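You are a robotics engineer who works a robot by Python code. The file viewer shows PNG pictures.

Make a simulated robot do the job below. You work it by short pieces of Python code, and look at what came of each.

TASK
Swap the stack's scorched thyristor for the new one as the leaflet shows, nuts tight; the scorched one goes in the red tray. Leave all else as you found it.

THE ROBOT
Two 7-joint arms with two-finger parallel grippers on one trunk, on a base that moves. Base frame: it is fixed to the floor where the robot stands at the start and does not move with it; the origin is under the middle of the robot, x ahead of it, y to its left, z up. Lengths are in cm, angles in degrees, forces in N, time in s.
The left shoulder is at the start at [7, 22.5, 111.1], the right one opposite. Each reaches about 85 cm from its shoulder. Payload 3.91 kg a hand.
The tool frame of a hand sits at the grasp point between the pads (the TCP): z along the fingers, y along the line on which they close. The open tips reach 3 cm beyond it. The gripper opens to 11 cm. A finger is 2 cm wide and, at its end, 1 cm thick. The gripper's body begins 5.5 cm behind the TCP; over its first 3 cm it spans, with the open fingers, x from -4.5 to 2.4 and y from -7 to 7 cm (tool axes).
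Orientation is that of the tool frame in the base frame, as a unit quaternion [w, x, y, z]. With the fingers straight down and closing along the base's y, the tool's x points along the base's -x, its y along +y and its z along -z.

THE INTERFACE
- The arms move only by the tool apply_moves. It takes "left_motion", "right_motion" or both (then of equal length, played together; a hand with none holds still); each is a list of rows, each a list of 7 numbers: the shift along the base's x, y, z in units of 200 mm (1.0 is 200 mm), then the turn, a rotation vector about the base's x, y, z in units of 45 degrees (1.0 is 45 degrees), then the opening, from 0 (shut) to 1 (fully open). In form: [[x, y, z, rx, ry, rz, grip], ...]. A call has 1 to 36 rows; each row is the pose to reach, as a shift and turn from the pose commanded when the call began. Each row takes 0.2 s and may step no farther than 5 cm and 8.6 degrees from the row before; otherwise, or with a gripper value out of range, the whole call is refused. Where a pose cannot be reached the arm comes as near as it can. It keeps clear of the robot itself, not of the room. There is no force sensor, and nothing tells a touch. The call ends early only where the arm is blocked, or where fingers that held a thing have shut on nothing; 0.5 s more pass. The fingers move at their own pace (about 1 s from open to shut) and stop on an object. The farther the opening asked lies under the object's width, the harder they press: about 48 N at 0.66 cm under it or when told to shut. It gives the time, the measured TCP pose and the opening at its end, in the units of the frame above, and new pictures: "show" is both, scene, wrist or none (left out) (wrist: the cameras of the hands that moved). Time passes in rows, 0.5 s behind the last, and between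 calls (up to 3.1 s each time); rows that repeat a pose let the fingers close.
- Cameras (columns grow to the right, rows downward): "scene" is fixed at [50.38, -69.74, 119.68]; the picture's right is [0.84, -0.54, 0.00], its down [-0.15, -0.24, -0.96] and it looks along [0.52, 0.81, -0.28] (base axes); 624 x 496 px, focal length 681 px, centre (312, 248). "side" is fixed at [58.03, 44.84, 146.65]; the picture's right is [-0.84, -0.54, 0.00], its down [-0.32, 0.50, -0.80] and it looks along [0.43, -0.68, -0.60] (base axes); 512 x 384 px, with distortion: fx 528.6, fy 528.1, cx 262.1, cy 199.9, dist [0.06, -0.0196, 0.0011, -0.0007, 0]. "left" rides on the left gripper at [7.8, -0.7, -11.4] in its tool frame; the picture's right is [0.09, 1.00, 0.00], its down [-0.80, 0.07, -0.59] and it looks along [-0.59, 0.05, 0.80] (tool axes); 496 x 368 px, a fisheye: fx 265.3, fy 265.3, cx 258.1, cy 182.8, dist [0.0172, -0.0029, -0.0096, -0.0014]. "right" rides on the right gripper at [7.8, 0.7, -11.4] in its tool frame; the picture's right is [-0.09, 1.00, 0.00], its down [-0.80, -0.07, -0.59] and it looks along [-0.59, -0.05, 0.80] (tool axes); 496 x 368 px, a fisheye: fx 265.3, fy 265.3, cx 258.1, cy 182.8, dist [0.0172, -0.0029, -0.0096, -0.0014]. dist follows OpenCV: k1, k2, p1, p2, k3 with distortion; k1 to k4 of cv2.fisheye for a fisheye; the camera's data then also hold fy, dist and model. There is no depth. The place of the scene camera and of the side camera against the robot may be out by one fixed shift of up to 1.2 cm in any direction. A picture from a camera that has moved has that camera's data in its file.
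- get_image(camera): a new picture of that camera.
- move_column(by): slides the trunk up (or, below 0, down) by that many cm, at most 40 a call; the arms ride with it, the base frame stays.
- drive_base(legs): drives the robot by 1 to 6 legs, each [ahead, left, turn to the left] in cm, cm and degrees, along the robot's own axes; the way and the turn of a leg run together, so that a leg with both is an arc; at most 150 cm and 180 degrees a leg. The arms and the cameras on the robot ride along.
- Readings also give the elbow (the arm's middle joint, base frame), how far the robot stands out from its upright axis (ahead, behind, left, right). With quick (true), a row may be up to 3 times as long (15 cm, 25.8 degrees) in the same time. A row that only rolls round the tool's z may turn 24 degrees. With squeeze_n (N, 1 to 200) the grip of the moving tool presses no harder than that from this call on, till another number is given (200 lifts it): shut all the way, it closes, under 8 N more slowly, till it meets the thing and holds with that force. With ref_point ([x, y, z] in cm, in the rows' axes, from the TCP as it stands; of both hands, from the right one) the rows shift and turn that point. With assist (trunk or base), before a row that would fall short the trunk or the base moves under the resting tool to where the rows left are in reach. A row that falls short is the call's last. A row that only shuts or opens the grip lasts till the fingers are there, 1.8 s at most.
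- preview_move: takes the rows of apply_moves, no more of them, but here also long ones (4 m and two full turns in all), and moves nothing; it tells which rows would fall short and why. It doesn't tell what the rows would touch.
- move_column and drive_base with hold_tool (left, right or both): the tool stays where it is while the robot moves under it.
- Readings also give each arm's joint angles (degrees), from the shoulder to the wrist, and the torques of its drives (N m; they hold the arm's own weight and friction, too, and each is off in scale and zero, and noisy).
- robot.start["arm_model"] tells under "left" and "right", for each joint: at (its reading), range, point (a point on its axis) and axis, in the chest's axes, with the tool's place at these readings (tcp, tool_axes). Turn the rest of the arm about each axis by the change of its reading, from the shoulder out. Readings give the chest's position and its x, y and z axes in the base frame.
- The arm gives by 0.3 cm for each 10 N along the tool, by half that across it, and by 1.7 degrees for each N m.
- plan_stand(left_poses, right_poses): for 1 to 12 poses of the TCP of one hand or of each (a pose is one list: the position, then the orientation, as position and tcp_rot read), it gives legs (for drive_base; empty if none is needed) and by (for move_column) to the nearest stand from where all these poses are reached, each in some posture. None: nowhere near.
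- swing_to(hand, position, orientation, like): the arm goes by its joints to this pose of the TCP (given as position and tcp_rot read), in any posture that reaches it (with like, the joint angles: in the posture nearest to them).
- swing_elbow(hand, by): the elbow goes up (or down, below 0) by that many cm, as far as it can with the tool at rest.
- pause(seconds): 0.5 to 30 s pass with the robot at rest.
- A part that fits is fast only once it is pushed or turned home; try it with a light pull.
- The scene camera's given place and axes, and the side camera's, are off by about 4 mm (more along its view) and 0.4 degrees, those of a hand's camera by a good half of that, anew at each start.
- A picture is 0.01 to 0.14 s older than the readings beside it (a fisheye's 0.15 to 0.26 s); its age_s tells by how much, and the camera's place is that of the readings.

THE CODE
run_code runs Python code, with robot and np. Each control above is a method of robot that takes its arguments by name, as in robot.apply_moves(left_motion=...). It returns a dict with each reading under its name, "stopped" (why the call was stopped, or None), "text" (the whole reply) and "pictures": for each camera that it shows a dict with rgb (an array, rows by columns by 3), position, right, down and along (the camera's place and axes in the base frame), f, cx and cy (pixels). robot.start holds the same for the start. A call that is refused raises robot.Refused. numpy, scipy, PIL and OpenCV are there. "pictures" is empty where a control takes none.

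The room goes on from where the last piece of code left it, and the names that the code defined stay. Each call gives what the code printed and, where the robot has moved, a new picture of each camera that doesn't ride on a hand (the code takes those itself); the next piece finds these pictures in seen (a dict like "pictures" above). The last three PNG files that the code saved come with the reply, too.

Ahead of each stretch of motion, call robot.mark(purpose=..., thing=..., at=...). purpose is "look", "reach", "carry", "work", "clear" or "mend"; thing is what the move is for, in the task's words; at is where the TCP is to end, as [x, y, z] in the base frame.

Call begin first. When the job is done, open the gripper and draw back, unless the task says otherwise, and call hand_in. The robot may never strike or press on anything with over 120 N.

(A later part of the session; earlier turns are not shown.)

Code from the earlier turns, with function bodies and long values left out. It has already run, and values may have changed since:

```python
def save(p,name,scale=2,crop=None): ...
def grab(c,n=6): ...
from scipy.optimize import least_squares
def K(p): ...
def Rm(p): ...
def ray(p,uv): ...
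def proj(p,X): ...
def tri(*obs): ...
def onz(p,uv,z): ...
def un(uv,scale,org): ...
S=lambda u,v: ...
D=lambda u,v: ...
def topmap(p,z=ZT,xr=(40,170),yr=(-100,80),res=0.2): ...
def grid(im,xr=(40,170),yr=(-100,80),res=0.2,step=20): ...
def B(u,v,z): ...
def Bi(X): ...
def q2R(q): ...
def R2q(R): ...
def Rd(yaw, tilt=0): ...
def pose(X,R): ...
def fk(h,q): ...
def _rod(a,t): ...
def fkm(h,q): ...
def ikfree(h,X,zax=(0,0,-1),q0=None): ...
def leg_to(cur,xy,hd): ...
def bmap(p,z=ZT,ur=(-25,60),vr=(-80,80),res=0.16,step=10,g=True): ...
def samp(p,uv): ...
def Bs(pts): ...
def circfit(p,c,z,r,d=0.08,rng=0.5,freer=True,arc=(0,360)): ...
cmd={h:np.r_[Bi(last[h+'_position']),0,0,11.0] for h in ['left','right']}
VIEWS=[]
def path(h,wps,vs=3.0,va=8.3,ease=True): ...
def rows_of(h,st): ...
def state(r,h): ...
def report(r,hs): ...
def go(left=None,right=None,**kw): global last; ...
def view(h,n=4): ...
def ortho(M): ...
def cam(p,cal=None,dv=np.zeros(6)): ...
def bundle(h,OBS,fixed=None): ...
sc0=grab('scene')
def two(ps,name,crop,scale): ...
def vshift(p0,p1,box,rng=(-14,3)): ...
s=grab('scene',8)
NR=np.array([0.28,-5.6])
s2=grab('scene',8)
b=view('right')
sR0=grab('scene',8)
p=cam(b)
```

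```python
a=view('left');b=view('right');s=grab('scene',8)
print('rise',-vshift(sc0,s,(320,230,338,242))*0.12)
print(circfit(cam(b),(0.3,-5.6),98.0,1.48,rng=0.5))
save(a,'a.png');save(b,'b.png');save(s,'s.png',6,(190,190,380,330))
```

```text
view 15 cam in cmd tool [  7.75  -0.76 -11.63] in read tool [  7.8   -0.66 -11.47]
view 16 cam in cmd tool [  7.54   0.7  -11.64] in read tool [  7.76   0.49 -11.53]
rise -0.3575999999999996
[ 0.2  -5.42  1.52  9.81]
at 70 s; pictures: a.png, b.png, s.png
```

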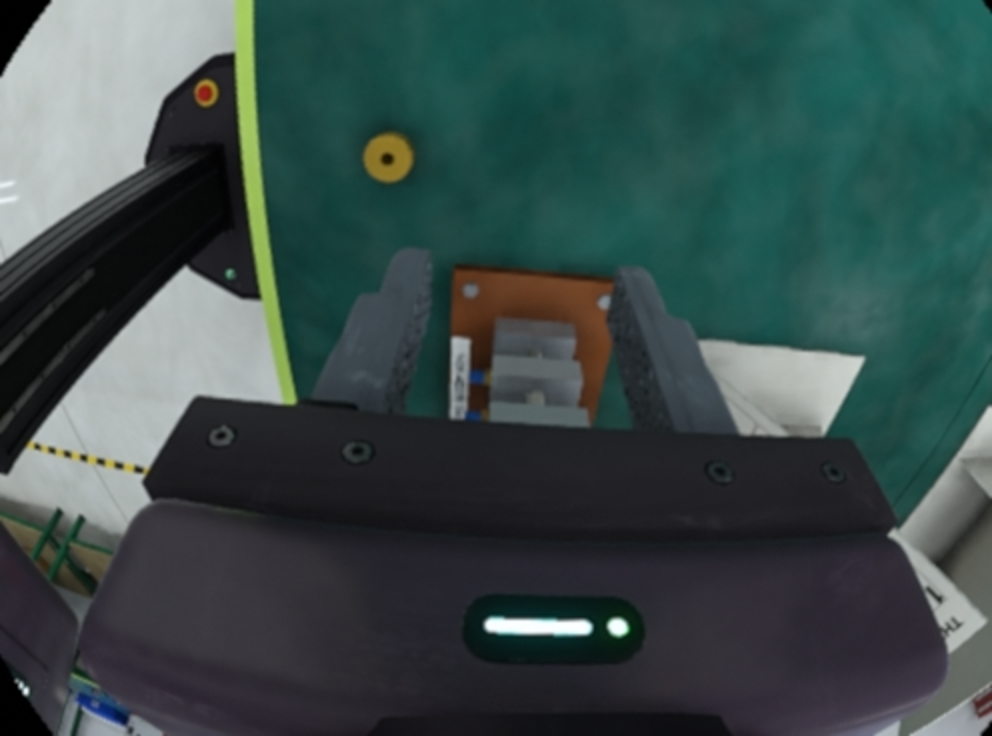

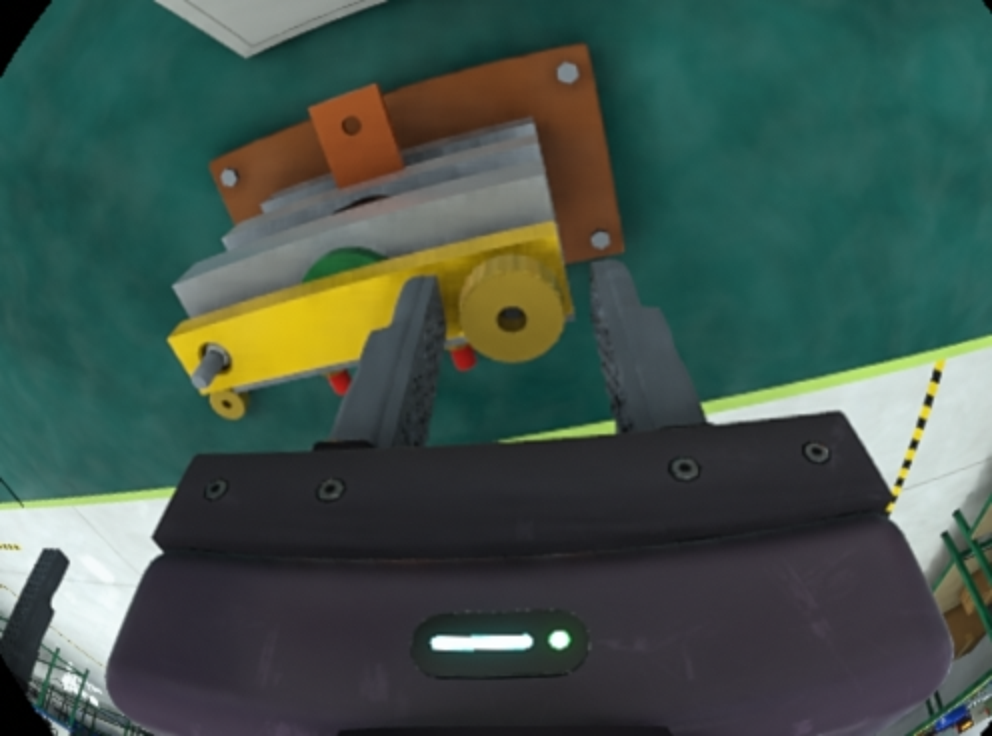

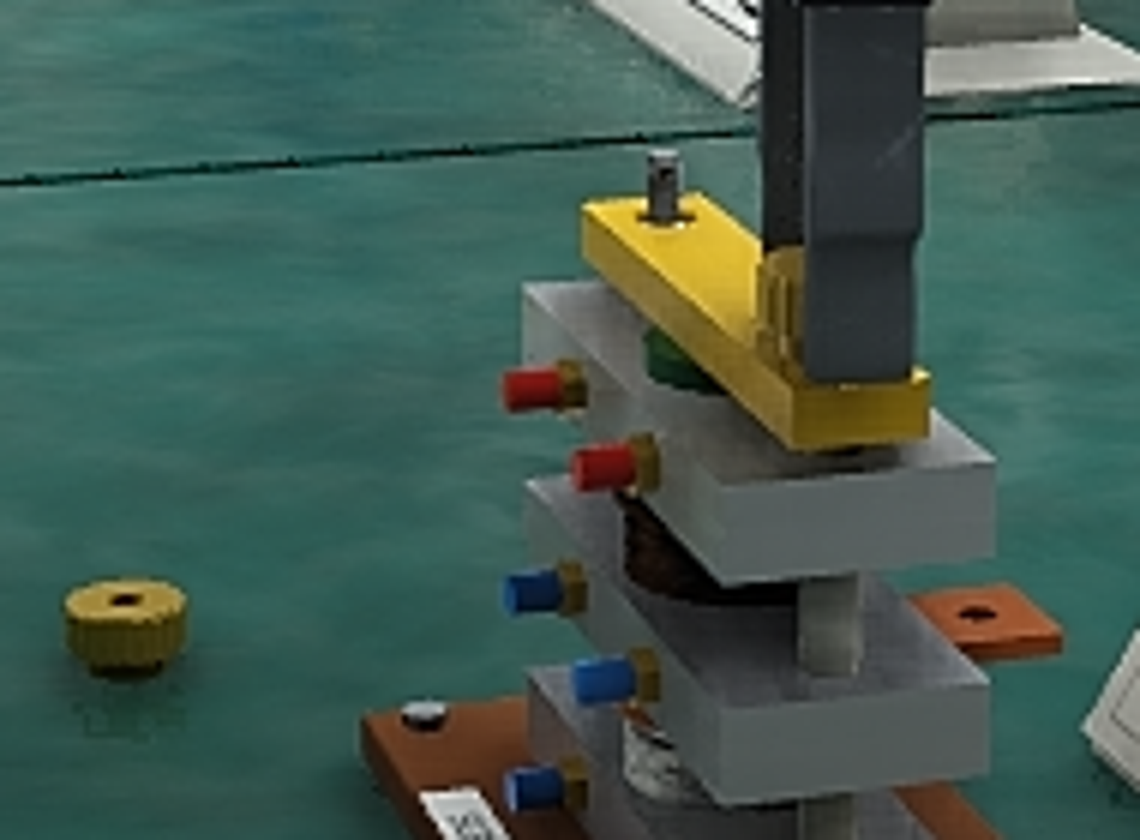

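```python
NR=np.array([0.30,-5.52]);nR=1
while nR<5:
    z0=99.5+0.113*nR
    r=go(right=([dict(g=4.4)] if nR>1 else [])+[dict(u=NR[0],v=NR[1],yaw=4,z=z0,va=23.5),dict(g=0),dict(yaw=332,z=z0+(0.14 if nR<3 else 0.45),va=22)]);nR+=1
    if nR>=4 and state(r,'right')[0][2]-cmd['right'][2]>0.0 and r['right_joint torques'][0]<17.5: break
s=grab('scene',8);d=grab('side',8)
print(nR);save(s,'s.png',10,(290,200,370,280));save(d,'d.png',10,(205,175,285,245))
```

```text
["right joints allow a turn about the tool's z of: [340.0, -20.0]"]
right t 75.6 cmd [  0.3   -5.52  99.75 332.     0.     0.  ] dX [-0.37 -0.02  0.16] dR [0.13 0.1  0.44] w 2.76 
   q [130.7, 4.7, -135.4, 94.6, -45.5, 37.2, -154.0] tq [14.8, 2.65, 3.09, -3.48, -0.46, 0.4, -0.06]
["right joints allow a turn about the tool's z of: [340.0, -20.0]"]
right t 83.5 cmd [  0.3   -5.52  99.87 332.     0.     0.  ] dX [-0.31 -0.09 -0.13] dR [ 0.35  0.07 -0.07] w 2.76 
   q [129.6, 5.8, -133.6, 94.3, -48.1, 36.4, -155.0] tq [16.55, 3.64, 4.15, -4.31, -0.53, 0.17, 0.04]
["right joints allow a turn about the tool's z of: [340.0, -20.0]"]
right t 91.3 cmd [  0.3   -5.52 100.29 332.     0.     0.  ] dX [-0.35  0.02 -0.23] dR [0.24 0.09 0.4 ] w 2.81 
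   q [131.0, 4.9, -135.2, 94.8, -45.8, 37.4, -153.9] tq [18.77, 3.79, 4.66, -5.24, -0.63, 0.62, -0.04]
["right joints allow a turn about the tool's z of: [340.0, -20.0]"]
right t 99.4 cmd [  0.3   -5.52 100.4  332.     0.     0.  ] dX [-0.36  0.    0.04] dR [0.27 0.32 0.04] w 2.82 
   q [131.1, 5.2, -134.9, 94.6, -46.4, 37.8, -154.1] tq [16.58, 3.91, 3.71, -4.83, -0.54, 0.3, 0.03]
5
at 99 s; pictures: scene, side, s.png, d.png
```

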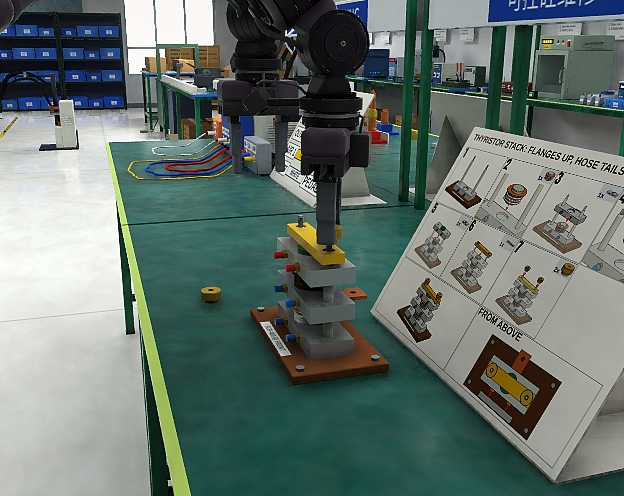

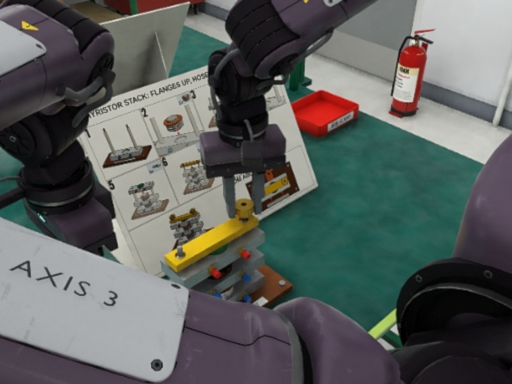

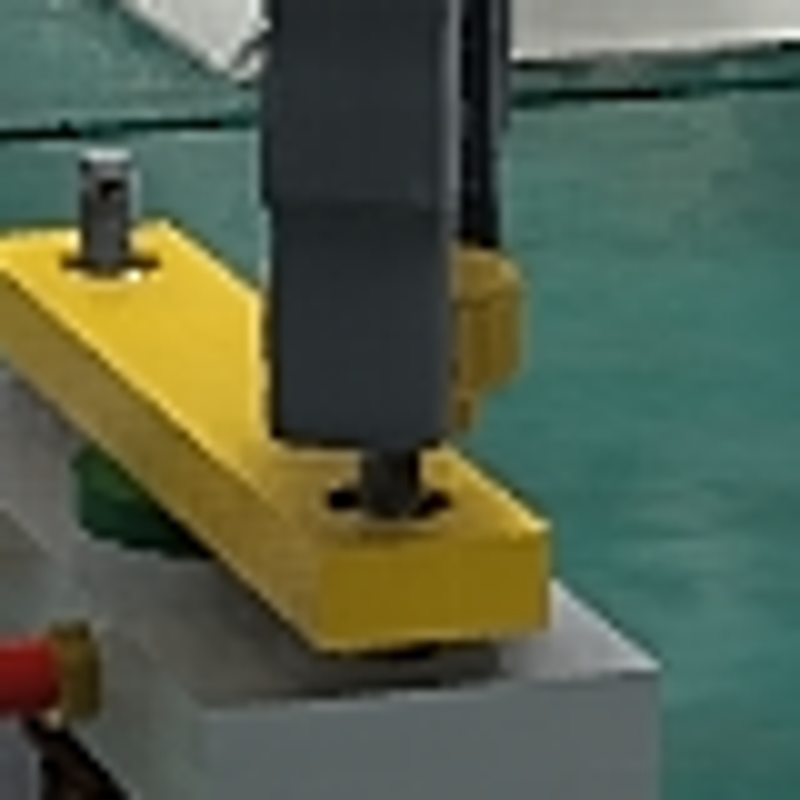

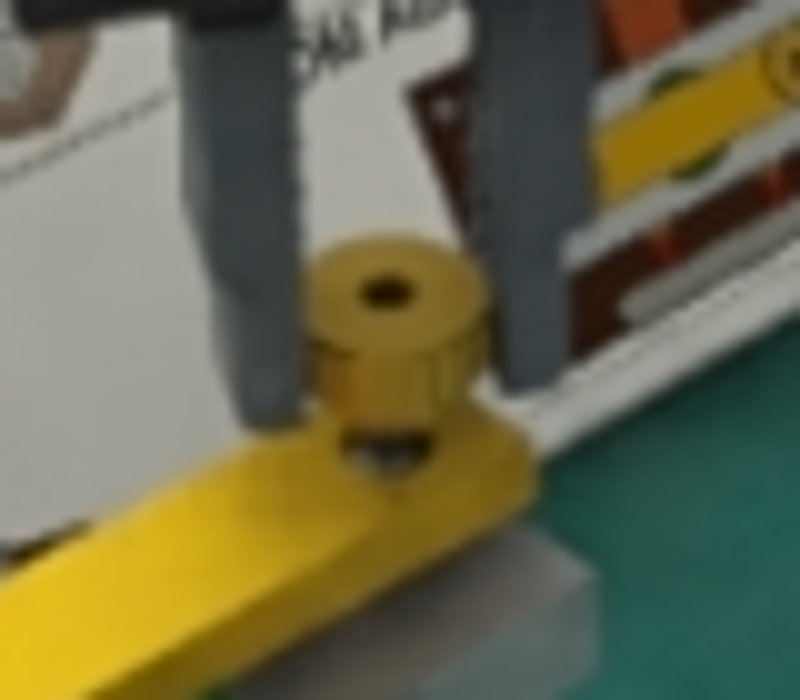

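```python
vNutR=view('right')
robot.mark(purpose='carry',thing='right nut',at=[float(a) for a in B(-10,-19,85.2)])
r=go(right=[dict(z=102.6,vs=1.2),dict(u=-3,v=-10,z=103,yaw=326),dict(u=-8.5,v=-17,z=97,yaw=320),dict(u=-10,v=-19,z=89),dict(z=86.0,vs=1.5),dict(z=85.15,vs=0.45)],
     left=[dict(n=5),dict(u=0.2,v=3,z=103,yaw=-90.15),dict(v=0.2,z=101.5,vs=2)])
```

```text
view 17 cam in cmd tool [  7.85   0.36 -11.69] in read tool [  7.61   0.55 -11.6 ]
["left joints allow a turn about the tool's z of: [270.0, -100.0]", "right joints allow a turn about the tool's z of: [330.0, -20.0]"]
left t 103.3 cmd [  0.2    0.2  101.5  -90.15   0.     5.5 ] dX [-0.15  0.04  0.26] dR [0.05 0.25 0.27] w 5.37 
   q [117.8, 10.6, -114.4, 87.5, -72.4, 28.0, 75.3] tq [15.47, 1.68, 6.31, -3.66, 0.04, -0.01, 0.03]
right t 103.3 cmd [-10.   -19.    85.15 320.     0.     0.  ] dX [-0.32 -0.08  0.12] dR [0.05 0.22 0.34] w 2.82 
   q [110.3, 35.4, -134.2, 117.1, -54.4, 1.0, -154.6] tq [12.79, -1.0, 5.48, -0.3, 0.14, 0.09, 0.02]
at 103 s; pictures: scene, side
```

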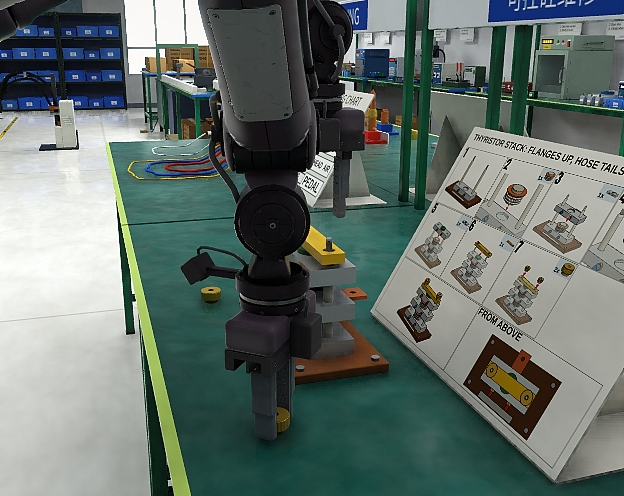

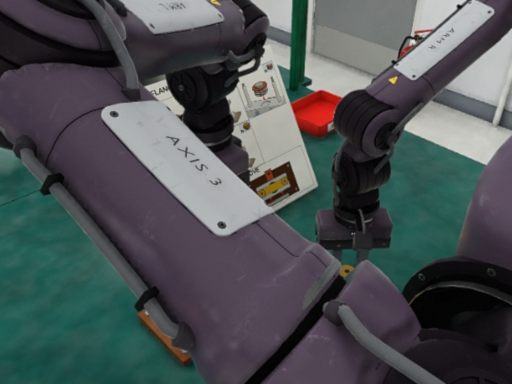

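```python
a=view('left');s=grab('scene',8);sBar0=s
save(a,'a.png');save(s,'s.png',3,(180,170,400,440))
save(bmap(cam(a),95.95,(-5,5),(-11,11),0.02,1),'b.png',1)
```

```text
view 18 cam in cmd tool [  7.57  -0.71 -11.6 ] in read tool [  7.54  -0.58 -11.33]
at 103 s; pictures: a.png, s.png, b.png
```

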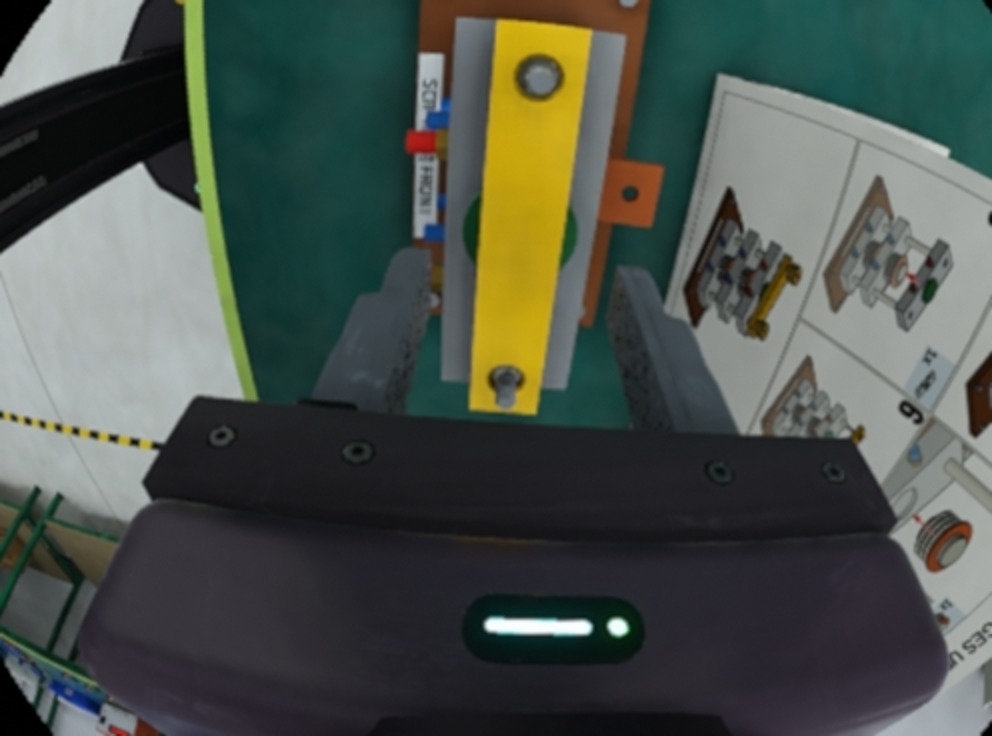

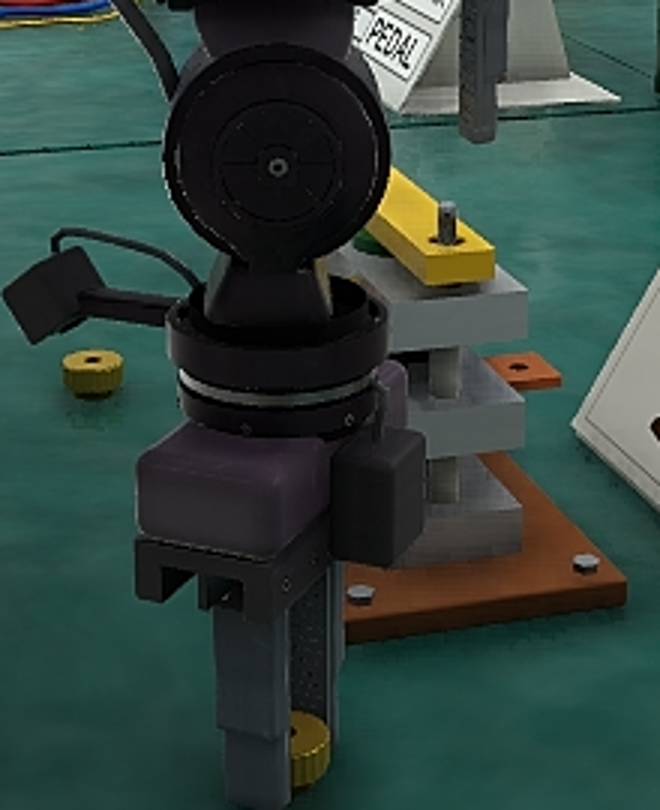

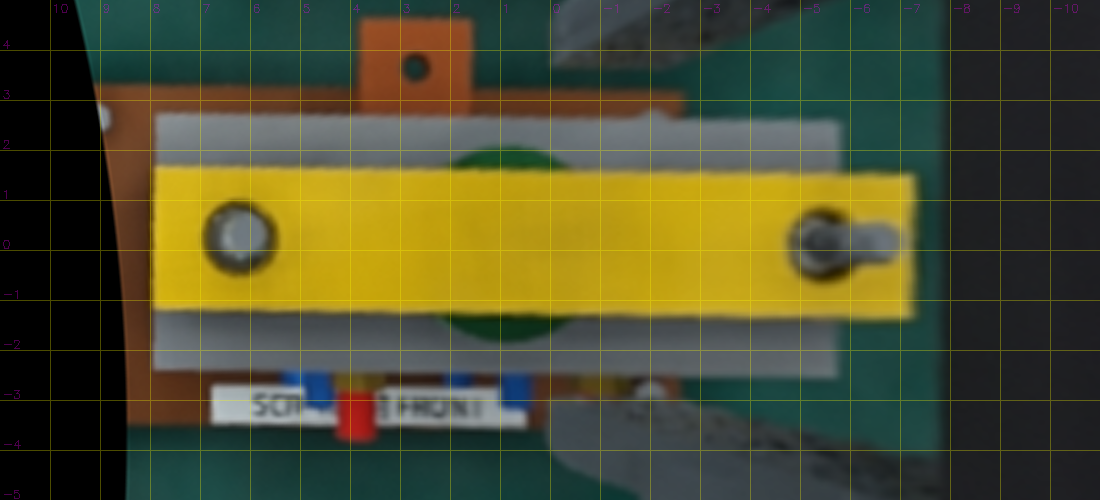

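```python
SC=np.array([0.18,0.25]);YB=-90.6
robot.mark(purpose='reach',thing='yellow clamp bar',at=[float(a) for a in B(*SC,97.9)])
r=go(right=[dict(g=4.8),dict(z=90,vs=2.5),dict(u=-7,v=-22,z=101,yaw=290,g=5.5)],
     left=[dict(),dict(u=SC[0],v=SC[1],z=97.9,yaw=YB,g=5,vs=1.2)])
a=view('left');s=grab('scene',8)
save(a,'a.png');save(s,'s.png',8,(260,190,380,300))
```

```text
["left joints allow a turn about the tool's z of: [270.0, -100.0]", "right joints allow a turn about the tool's z of: [300.0, -40.0]"]
left t 105.6 cmd [  0.18   0.25  97.9  -90.6    0.     5.  ] dX [-0.09 -0.03  0.21] dR [0.16 0.02 0.14] w 5.1 
   q [114.5, 10.4, -116.7, 88.2, -68.8, 24.5, 76.2] tq [16.27, 1.25, 5.88, -3.42, 0.01, 0.0, 0.08]
right t 105.6 cmd [ -7.  -22.  101.  290.    0.    5.5] dX [-0.25 -0.05  0.03] dR [0.31 0.1  0.02] w 5.39 
   q [129.8, 44.5, -125.3, 118.3, -71.8, 21.3, -131.5] tq [12.43, -2.47, 6.33, -3.09, 0.0, 0.03, -0.06]
view 19 cam in cmd tool [  7.66  -0.8  -11.7 ] in read tool [  7.73  -0.7  -11.47]
at 106 s; pictures: scene, side, a.png, s.png
```

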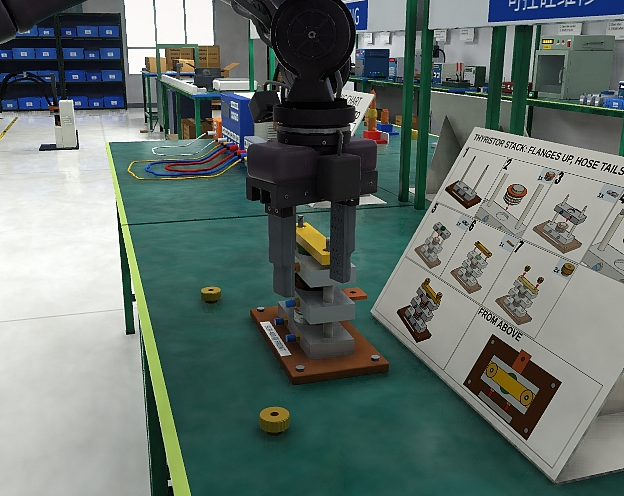

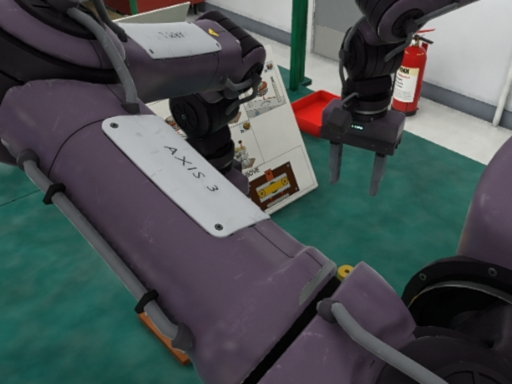

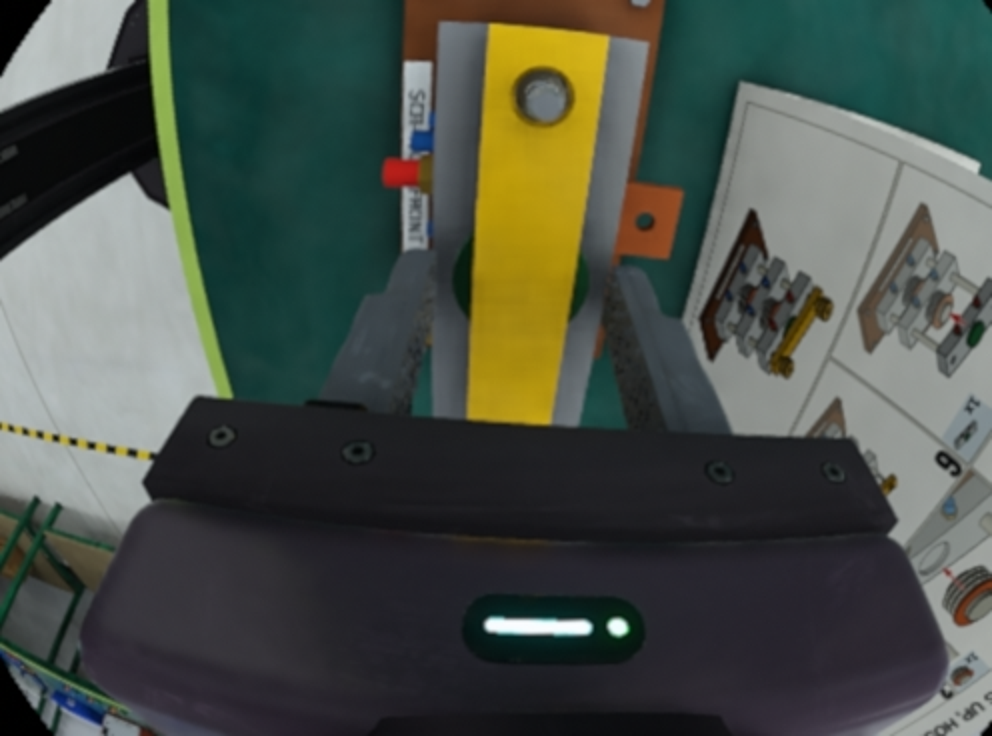

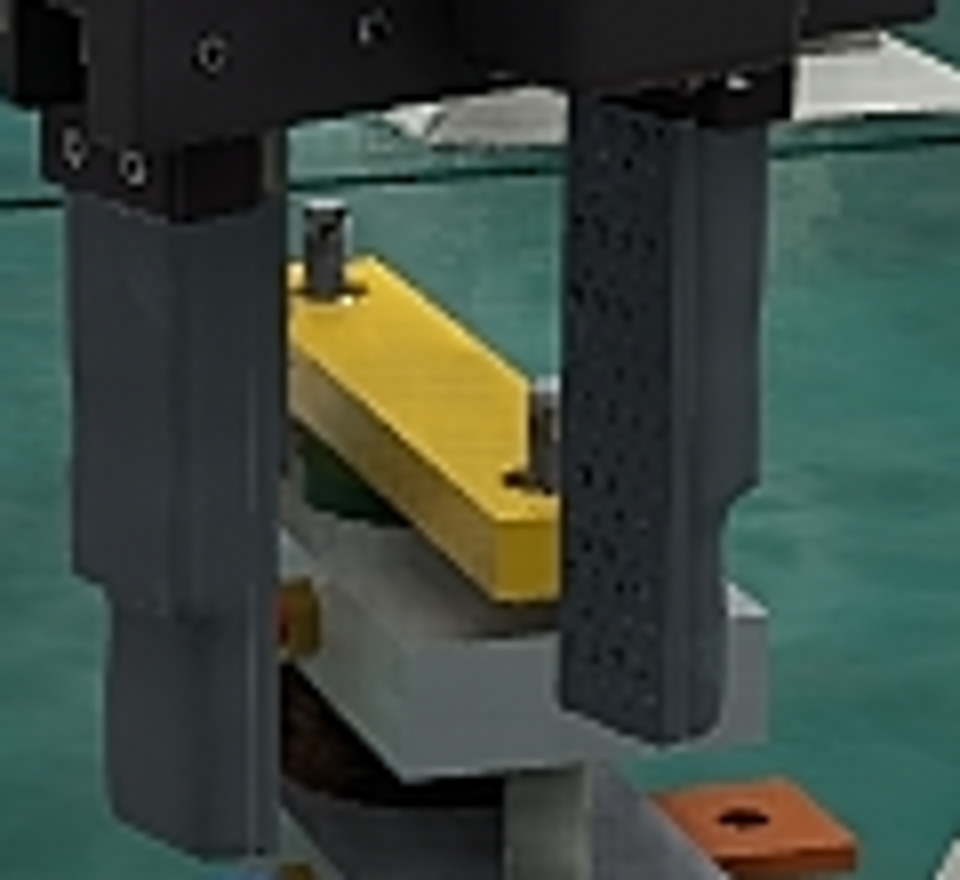

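```python
r=go(left=[dict(g=0)]);vBarGrip=view('left')
assert 2.4<r['left_grip_width']<3.1
robot.mark(purpose='carry',thing='yellow clamp bar',at=[float(a) for a in B(1,22,84.9)])
r=go(left=[dict(z=99.4,vs=0.5),dict(z=102.5,vs=1)],right=[dict(u=-5,v=-23,z=108,yaw=235,g=6)])
a=view('left');s=grab('scene',8)
two([vBarGrip,a],'a.png',(160,0,360,230),3);save(s,'s.png',8,(260,170,380,300))
```

```text
["left joints allow a turn about the tool's z of: [270.0, -100.0]"]
left t 106.6 cmd [  0.18   0.25  97.9  -90.6    0.     0.  ] dX [-0.1  -0.01  0.22] dR [0.14 0.18 0.08] w 2.75 
   q [114.5, 10.4, -116.7, 88.0, -68.9, 24.7, 76.0] tq [15.37, 2.36, 5.66, -3.33, -0.06, -0.22, 0.08]
view 20 cam in cmd tool [  7.67  -0.85 -11.68] in read tool [  7.71  -0.78 -11.44]
["left joints allow a turn about the tool's z of: [270.0, -100.0]", "right joints allow a turn about the tool's z of: [250.0, -90.0]"]
left t 108.8 cmd [  0.18   0.25 102.5  -90.6    0.     0.  ] dX [-0.16 -0.11  0.19] dR [0.23 0.11 0.14] w 2.75 
   q [119.2, 10.7, -114.5, 87.7, -72.8, 29.1, 74.7] tq [17.03, 3.01, 7.42, -3.74, -0.01, -0.15, 0.14]
right t 108.8 cmd [ -5. -23. 108. 235.   0.   6.] dX [-0.38 -0.06 -0.  ] dR [0.35 0.1  0.25] w 5.96 
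   q [139.0, 41.9, -126.1, 111.8, -76.8, 32.0, -82.8] tq [12.88, -2.3, 6.17, -3.59, -0.08, 0.02, -0.03]
view 21 cam in cmd tool [  7.65  -0.77 -11.57] in read tool [  7.81  -0.61 -11.35]
at 109 s; pictures: scene, side, a.png, s.png
```

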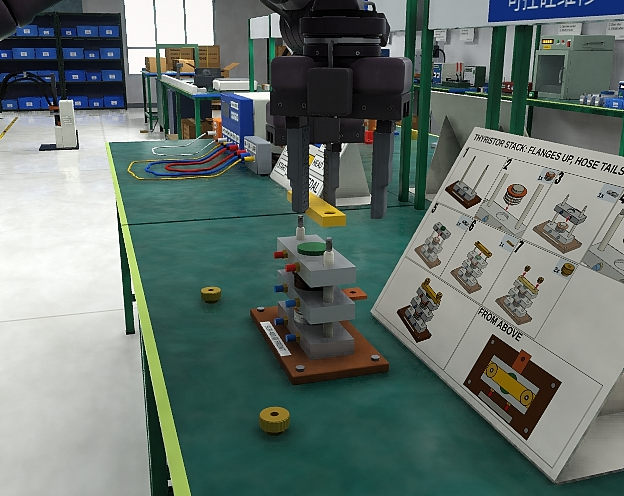

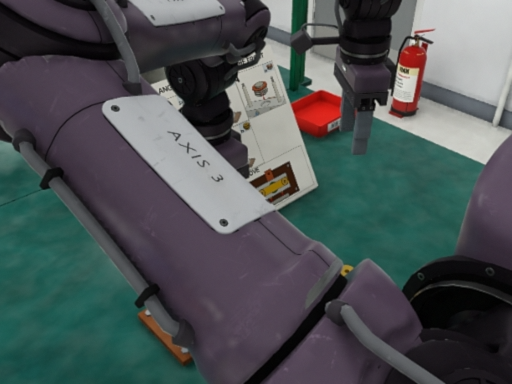

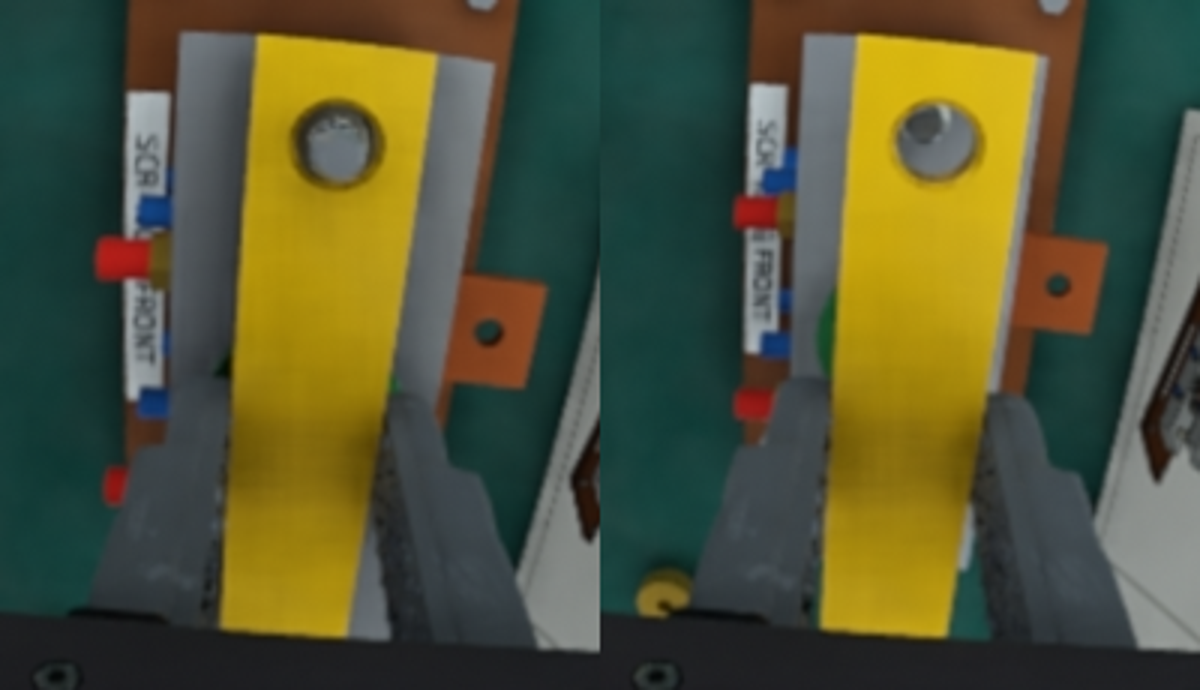

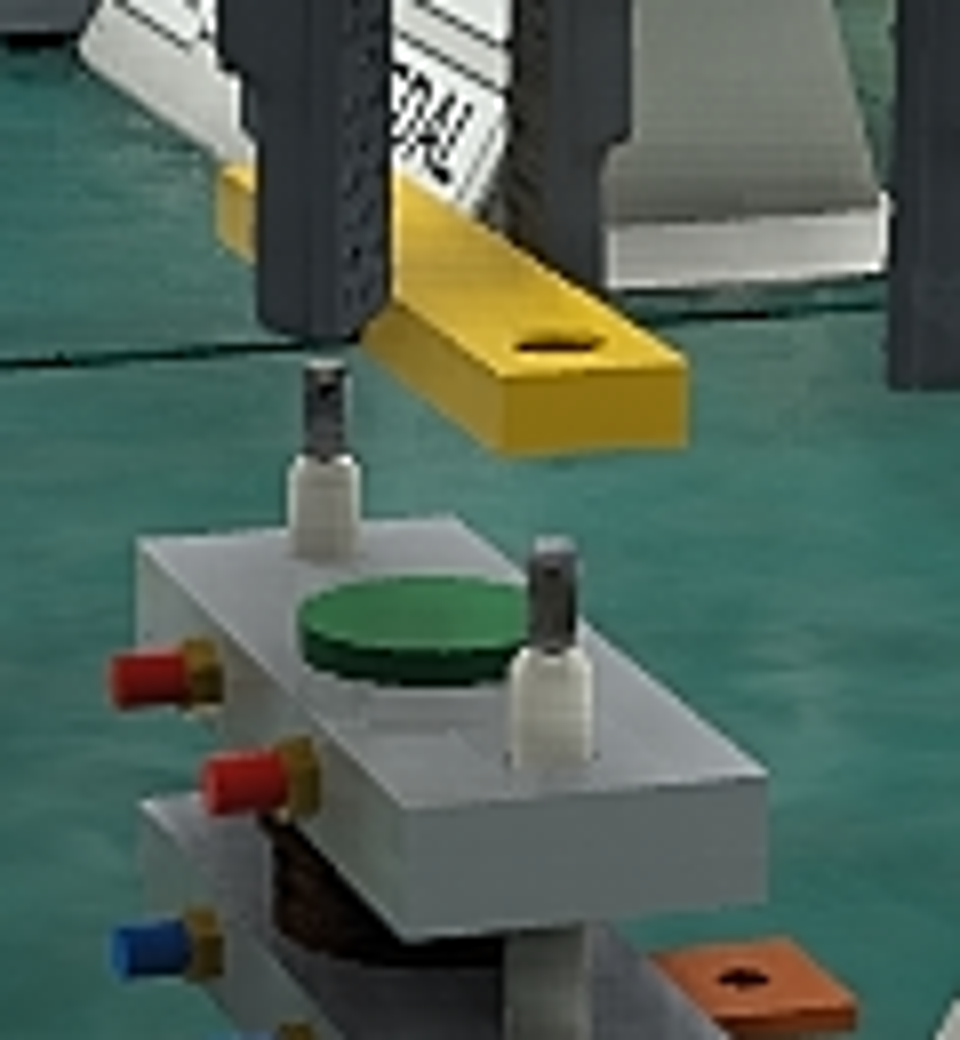

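```python
r=go(left=[dict(u=0,v=15,z=103),dict(v=20.5,z=98),dict(v=22,z=89),dict(z=85.8,vs=1.6),dict(z=84.85,vs=0.5)],right=[dict(u=-4,v=-23,z=110,yaw=140,g=7)])
a=view('left');s=grab('scene',8)
save(a,'a.png');save(s,'s.png',8,(220,230,340,320))
```

```text
["left joints allow a turn about the tool's z of: [230.0, -130.0]", "right joints allow a turn about the tool's z of: [160.0, -190.0]"]
left t 112.8 cmd [  0.    22.    84.85 -90.6    0.     0.  ] dX [-0.12  0.12  0.29] dR [0.07 0.09 0.14] w 2.75 
   q [101.4, 41.4, -124.9, 94.0, -62.2, 6.5, 51.0] tq [15.25, -0.36, 6.54, -0.45, 0.22, 0.12, 0.05]
right t 112.8 cmd [ -4. -23. 110. 140.   0.   7.] dX [-0.21  0.05  0.04] dR [ 0.06 -0.25  0.34] w 6.99 
   q [142.2, 39.0, -128.6, 108.8, -76.1, 35.3, 10.5] tq [13.37, -1.99, 5.61, -4.57, -0.15, 0.08, -0.03]
view 22 cam in cmd tool [  7.84  -0.93 -11.76] in read tool [  7.74  -0.8  -11.46]
at 113 s; pictures: scene, side, a.png, s.png
```

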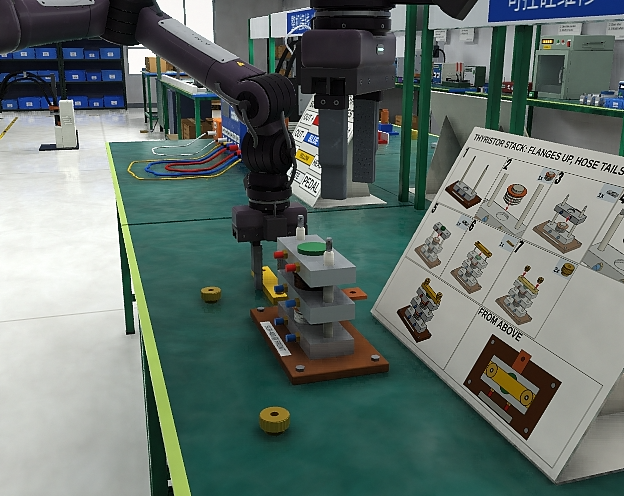

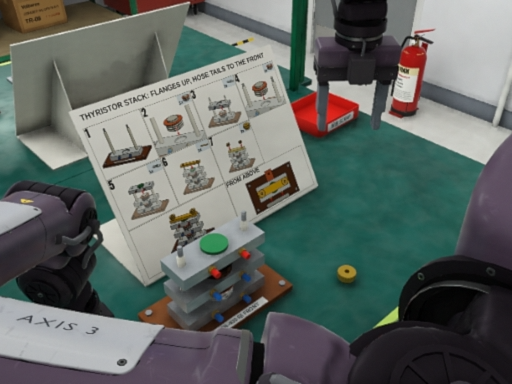

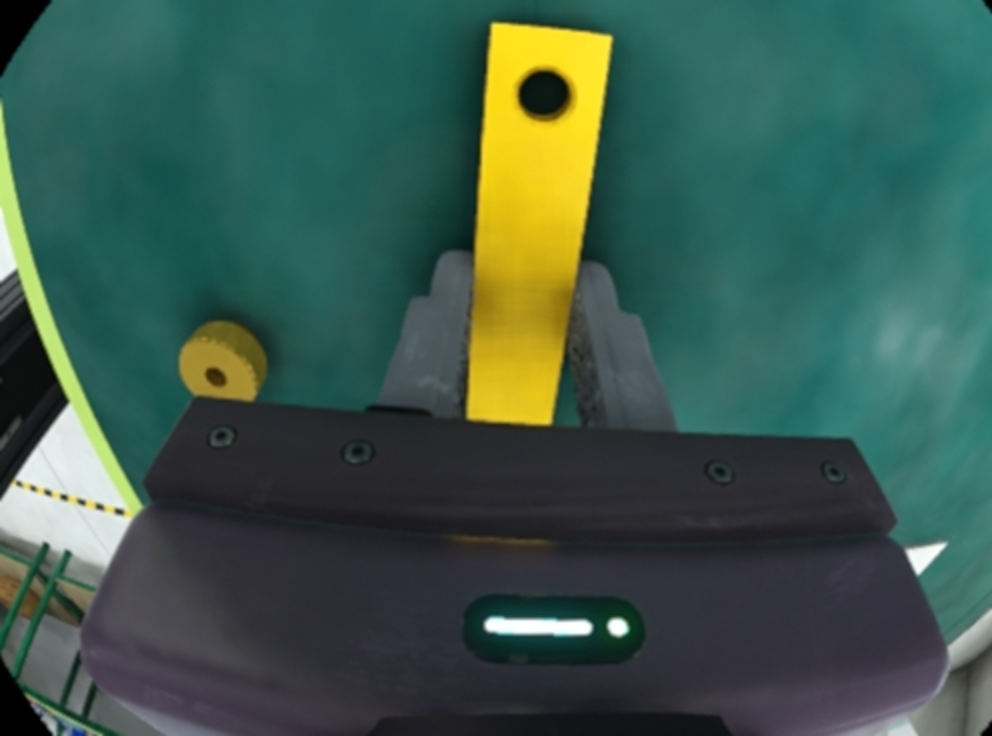

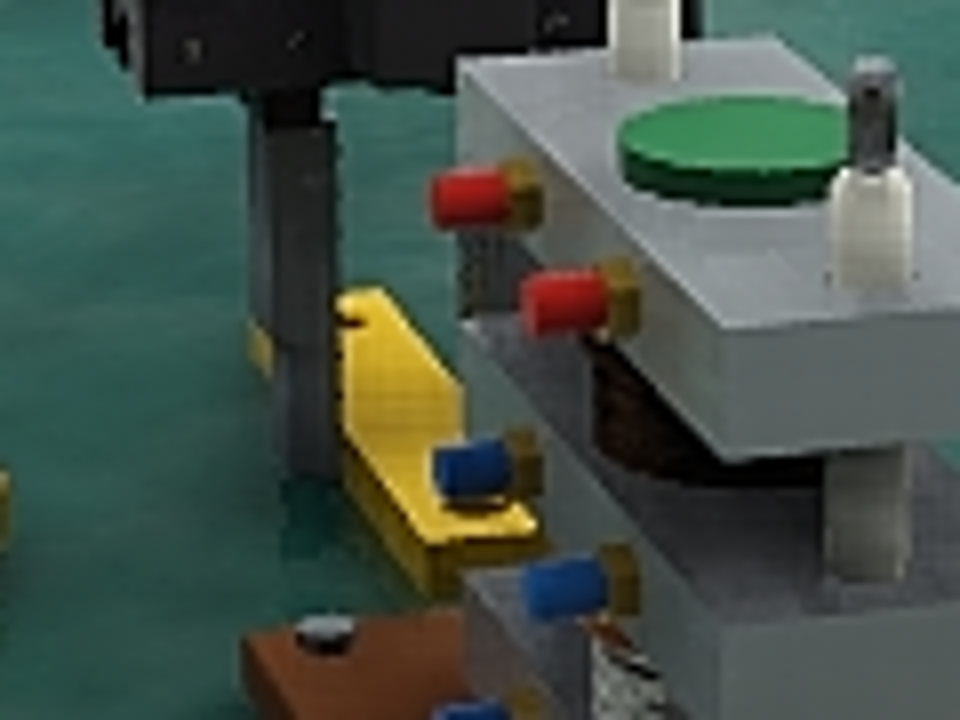

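```python
robot.mark(purpose='reach',thing='top cooling block',at=[float(a) for a in B(*SC,95.3)])
r=go(left=[dict(g=5),dict(z=90,vs=2.5),dict(v=18,z=99,g=6),dict(v=12,z=102.5,g=7),dict(u=SC[0],v=3,z=102.5,g=7.6),dict(v=SC[1],z=100,vs=2)])
```

```text
["left joints allow a turn about the tool's z of: [270.0, -100.0]"]
left t 117.3 cmd [  0.18   0.25 100.   -90.6    0.     7.6 ] dX [-0.13 -0.01  0.14] dR [ 0.18 -0.14  0.24] w 7.55 
   q [116.9, 10.6, -115.8, 88.6, -70.3, 26.4, 76.2] tq [16.47, 2.62, 6.49, -2.57, 0.03, -0.13, 0.08]
at 117 s; pictures: scene, side
```

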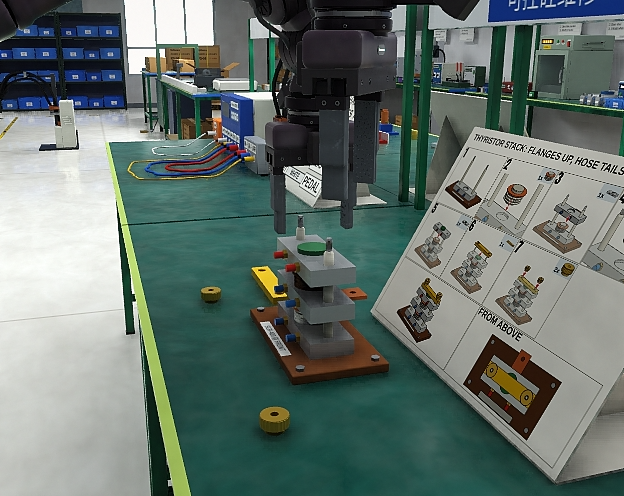

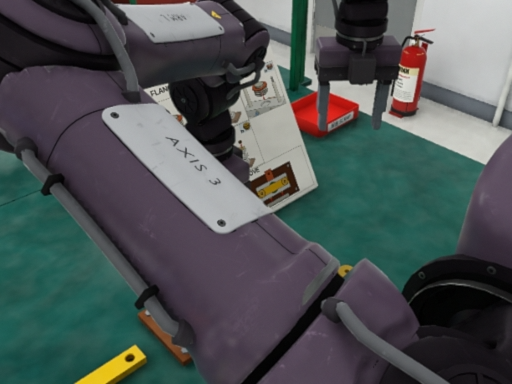

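```python
a=view('left');vBlockHover=a
def linefit(p,a,b,z,rng=0.35,n=25,d=0.06):
    a=np.array(a,float);b=np.array(b,float);t=(b-a)/np.linalg.norm(b-a);nn=np.array([-t[1],t[0]]);ss=np.linspace(0,1,n);offs=np.arange(-rng,rng,0.01);res=[]
    for s_ in ss:
        c=a+(b-a)*s_;pts=lambda o:Bs(np.c_[c+np.outer(o,nn),np.full(len(o),z)])
        g=np.linalg.norm(samp(p,proj(p,pts(offs+d)))-samp(p,proj(p,pts(offs-d))),axis=1);w=np.maximum(g-0.6*g.max(),0);res.append((w@offs)/w.sum())
    f=least_squares(lambda x:x[0]+x[1]*ss-res,[0,0],loss='soft_l1',f_scale=0.02).x
    return a+nn*f[0],b+nn*(f[0]+f[1])
p=cam(a)
for e in [((3.0,7),(2.85,-4)),((-2.6,7),(-2.7,-4)),((-2,7.9),(2.4,7.9)),((-2,-7.2),(2.4,-7.2))]:
    x,y=linefit(p,*e,94.15);print(x,y,np.degrees(np.arctan2(*(x-y)[::-1])).round(2))
save(a,'a.png');save(bmap(p,94.15,(-5,5),(-11,11),0.02,1),'b.png',1)
```

```text
view 23 cam in cmd tool [  7.6   -1.02 -11.67] in read tool [  7.65  -0.84 -11.51]
[3.16 7.  ] [ 3.04 -4.  ] 89.36
[-2.75  7.  ] [-2.61 -4.  ] 90.72
[-2.   7.8] [2.4  7.74] 179.32
[-2.   -7.37] [ 2.4  -7.42] 179.36
at 117 s; pictures: a.png, b.png
```

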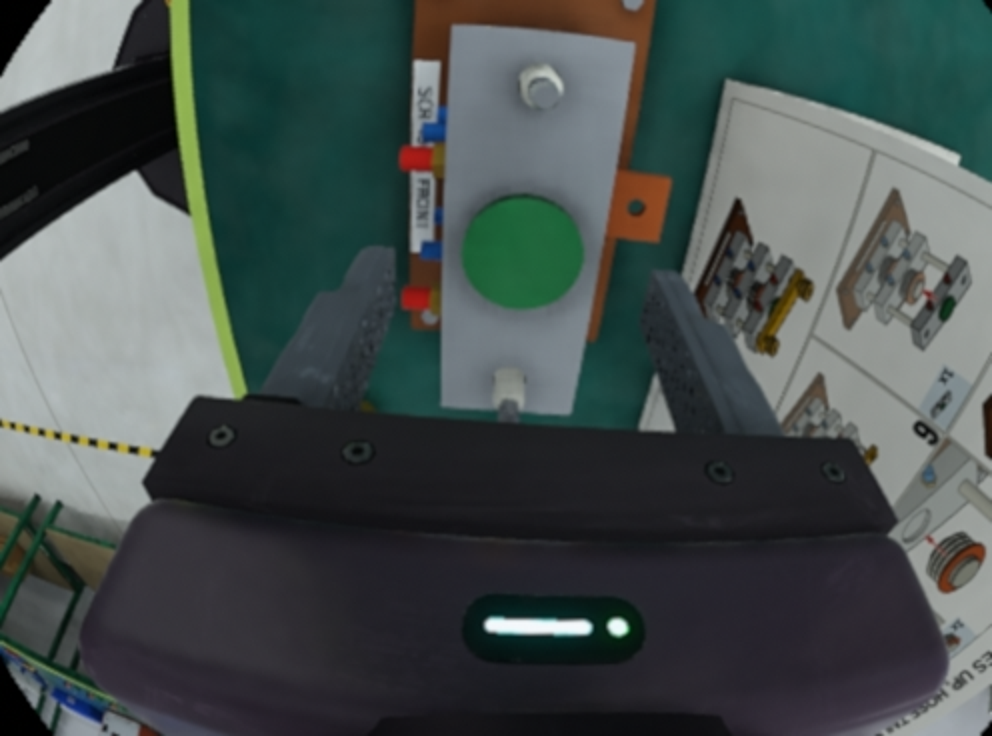

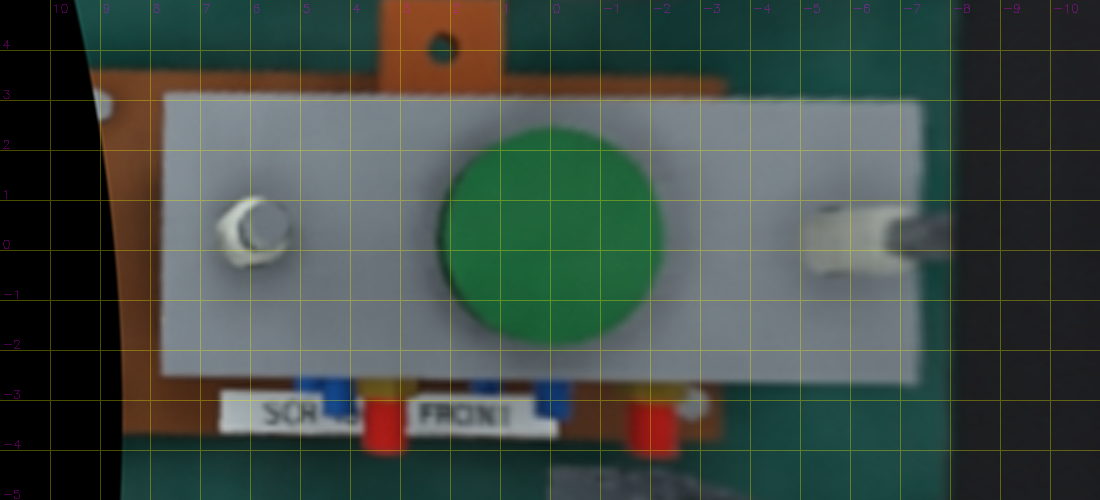

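```python
r=go(left=[dict(u=0.22,v=0.22,z=95.3,vs=1.6)]);a=view('left')
r=go(left=[dict(g=0)]);vBlockGrip=view('left');sBlockGrip=grab('scene',8)
for q in (a,vBlockGrip):
    p=cam(q)
    for e in [((3.1,7.3),(3.1,3)),((-2.5,7.3),(-2.5,4.5)),((-2,7.8),(2.4,7.8))]:
        x,y=linefit(p,*e,94.15,rng=0.25);print(x,y,end=' | ')
    print(circfit(p,(0.2,0.2),94.7,2.1,rng=0.2))
two([a,vBlockGrip],'a.png',(160,0,360,230),3);save(sBlockGrip,'s.png',8,(260,190,380,300))
```

```text
["left joints allow a turn about the tool's z of: [270.0, -100.0]"]
left t 118.3 cmd [  0.22   0.22  95.3  -90.6    0.     7.6 ] dX [-0.31  0.06  0.01] dR [ 0.27 -0.21  0.24] w 7.55 
   q [111.5, 10.1, -117.6, 88.1, -67.1, 21.5, 76.7] tq [15.81, 1.35, 6.86, -3.1, 0.05, -0.12, 0.16]
view 24 cam in cmd tool [  7.65  -0.92 -11.46] in read tool [  7.66  -0.54 -11.42]
["left joints allow a turn about the tool's z of: [270.0, -100.0]"]
left t 119.4 cmd [  0.22   0.22  95.3  -90.6    0.     0.  ] dX [-0.28  0.04  0.06] dR [0.07 0.09 0.08] w 5.56 
   q [111.5, 9.9, -117.6, 87.6, -67.3, 21.9, 76.4] tq [17.07, 2.16, 6.4, -3.19, -0.1, -0.3, 0.1]
view 25 cam in cmd tool [  7.69  -0.79 -11.56] in read tool [  7.66  -0.51 -11.49]
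[3.13 7.3 ] [3.08 3.  ] | [-2.44  7.3 ] [-2.51  4.5 ] | [-2.    7.89] [2.4  7.85] | [0.3  0.49 2.06 9.56]
[3.19 7.3 ] [3.13 3.  ] | [-2.54  7.3 ] [-2.59  4.5 ] | [-2.    7.91] [2.4  7.85] | [0.23 0.2  2.14 9.1 ]
at 119 s; pictures: scene, side, a.png, s.png
```

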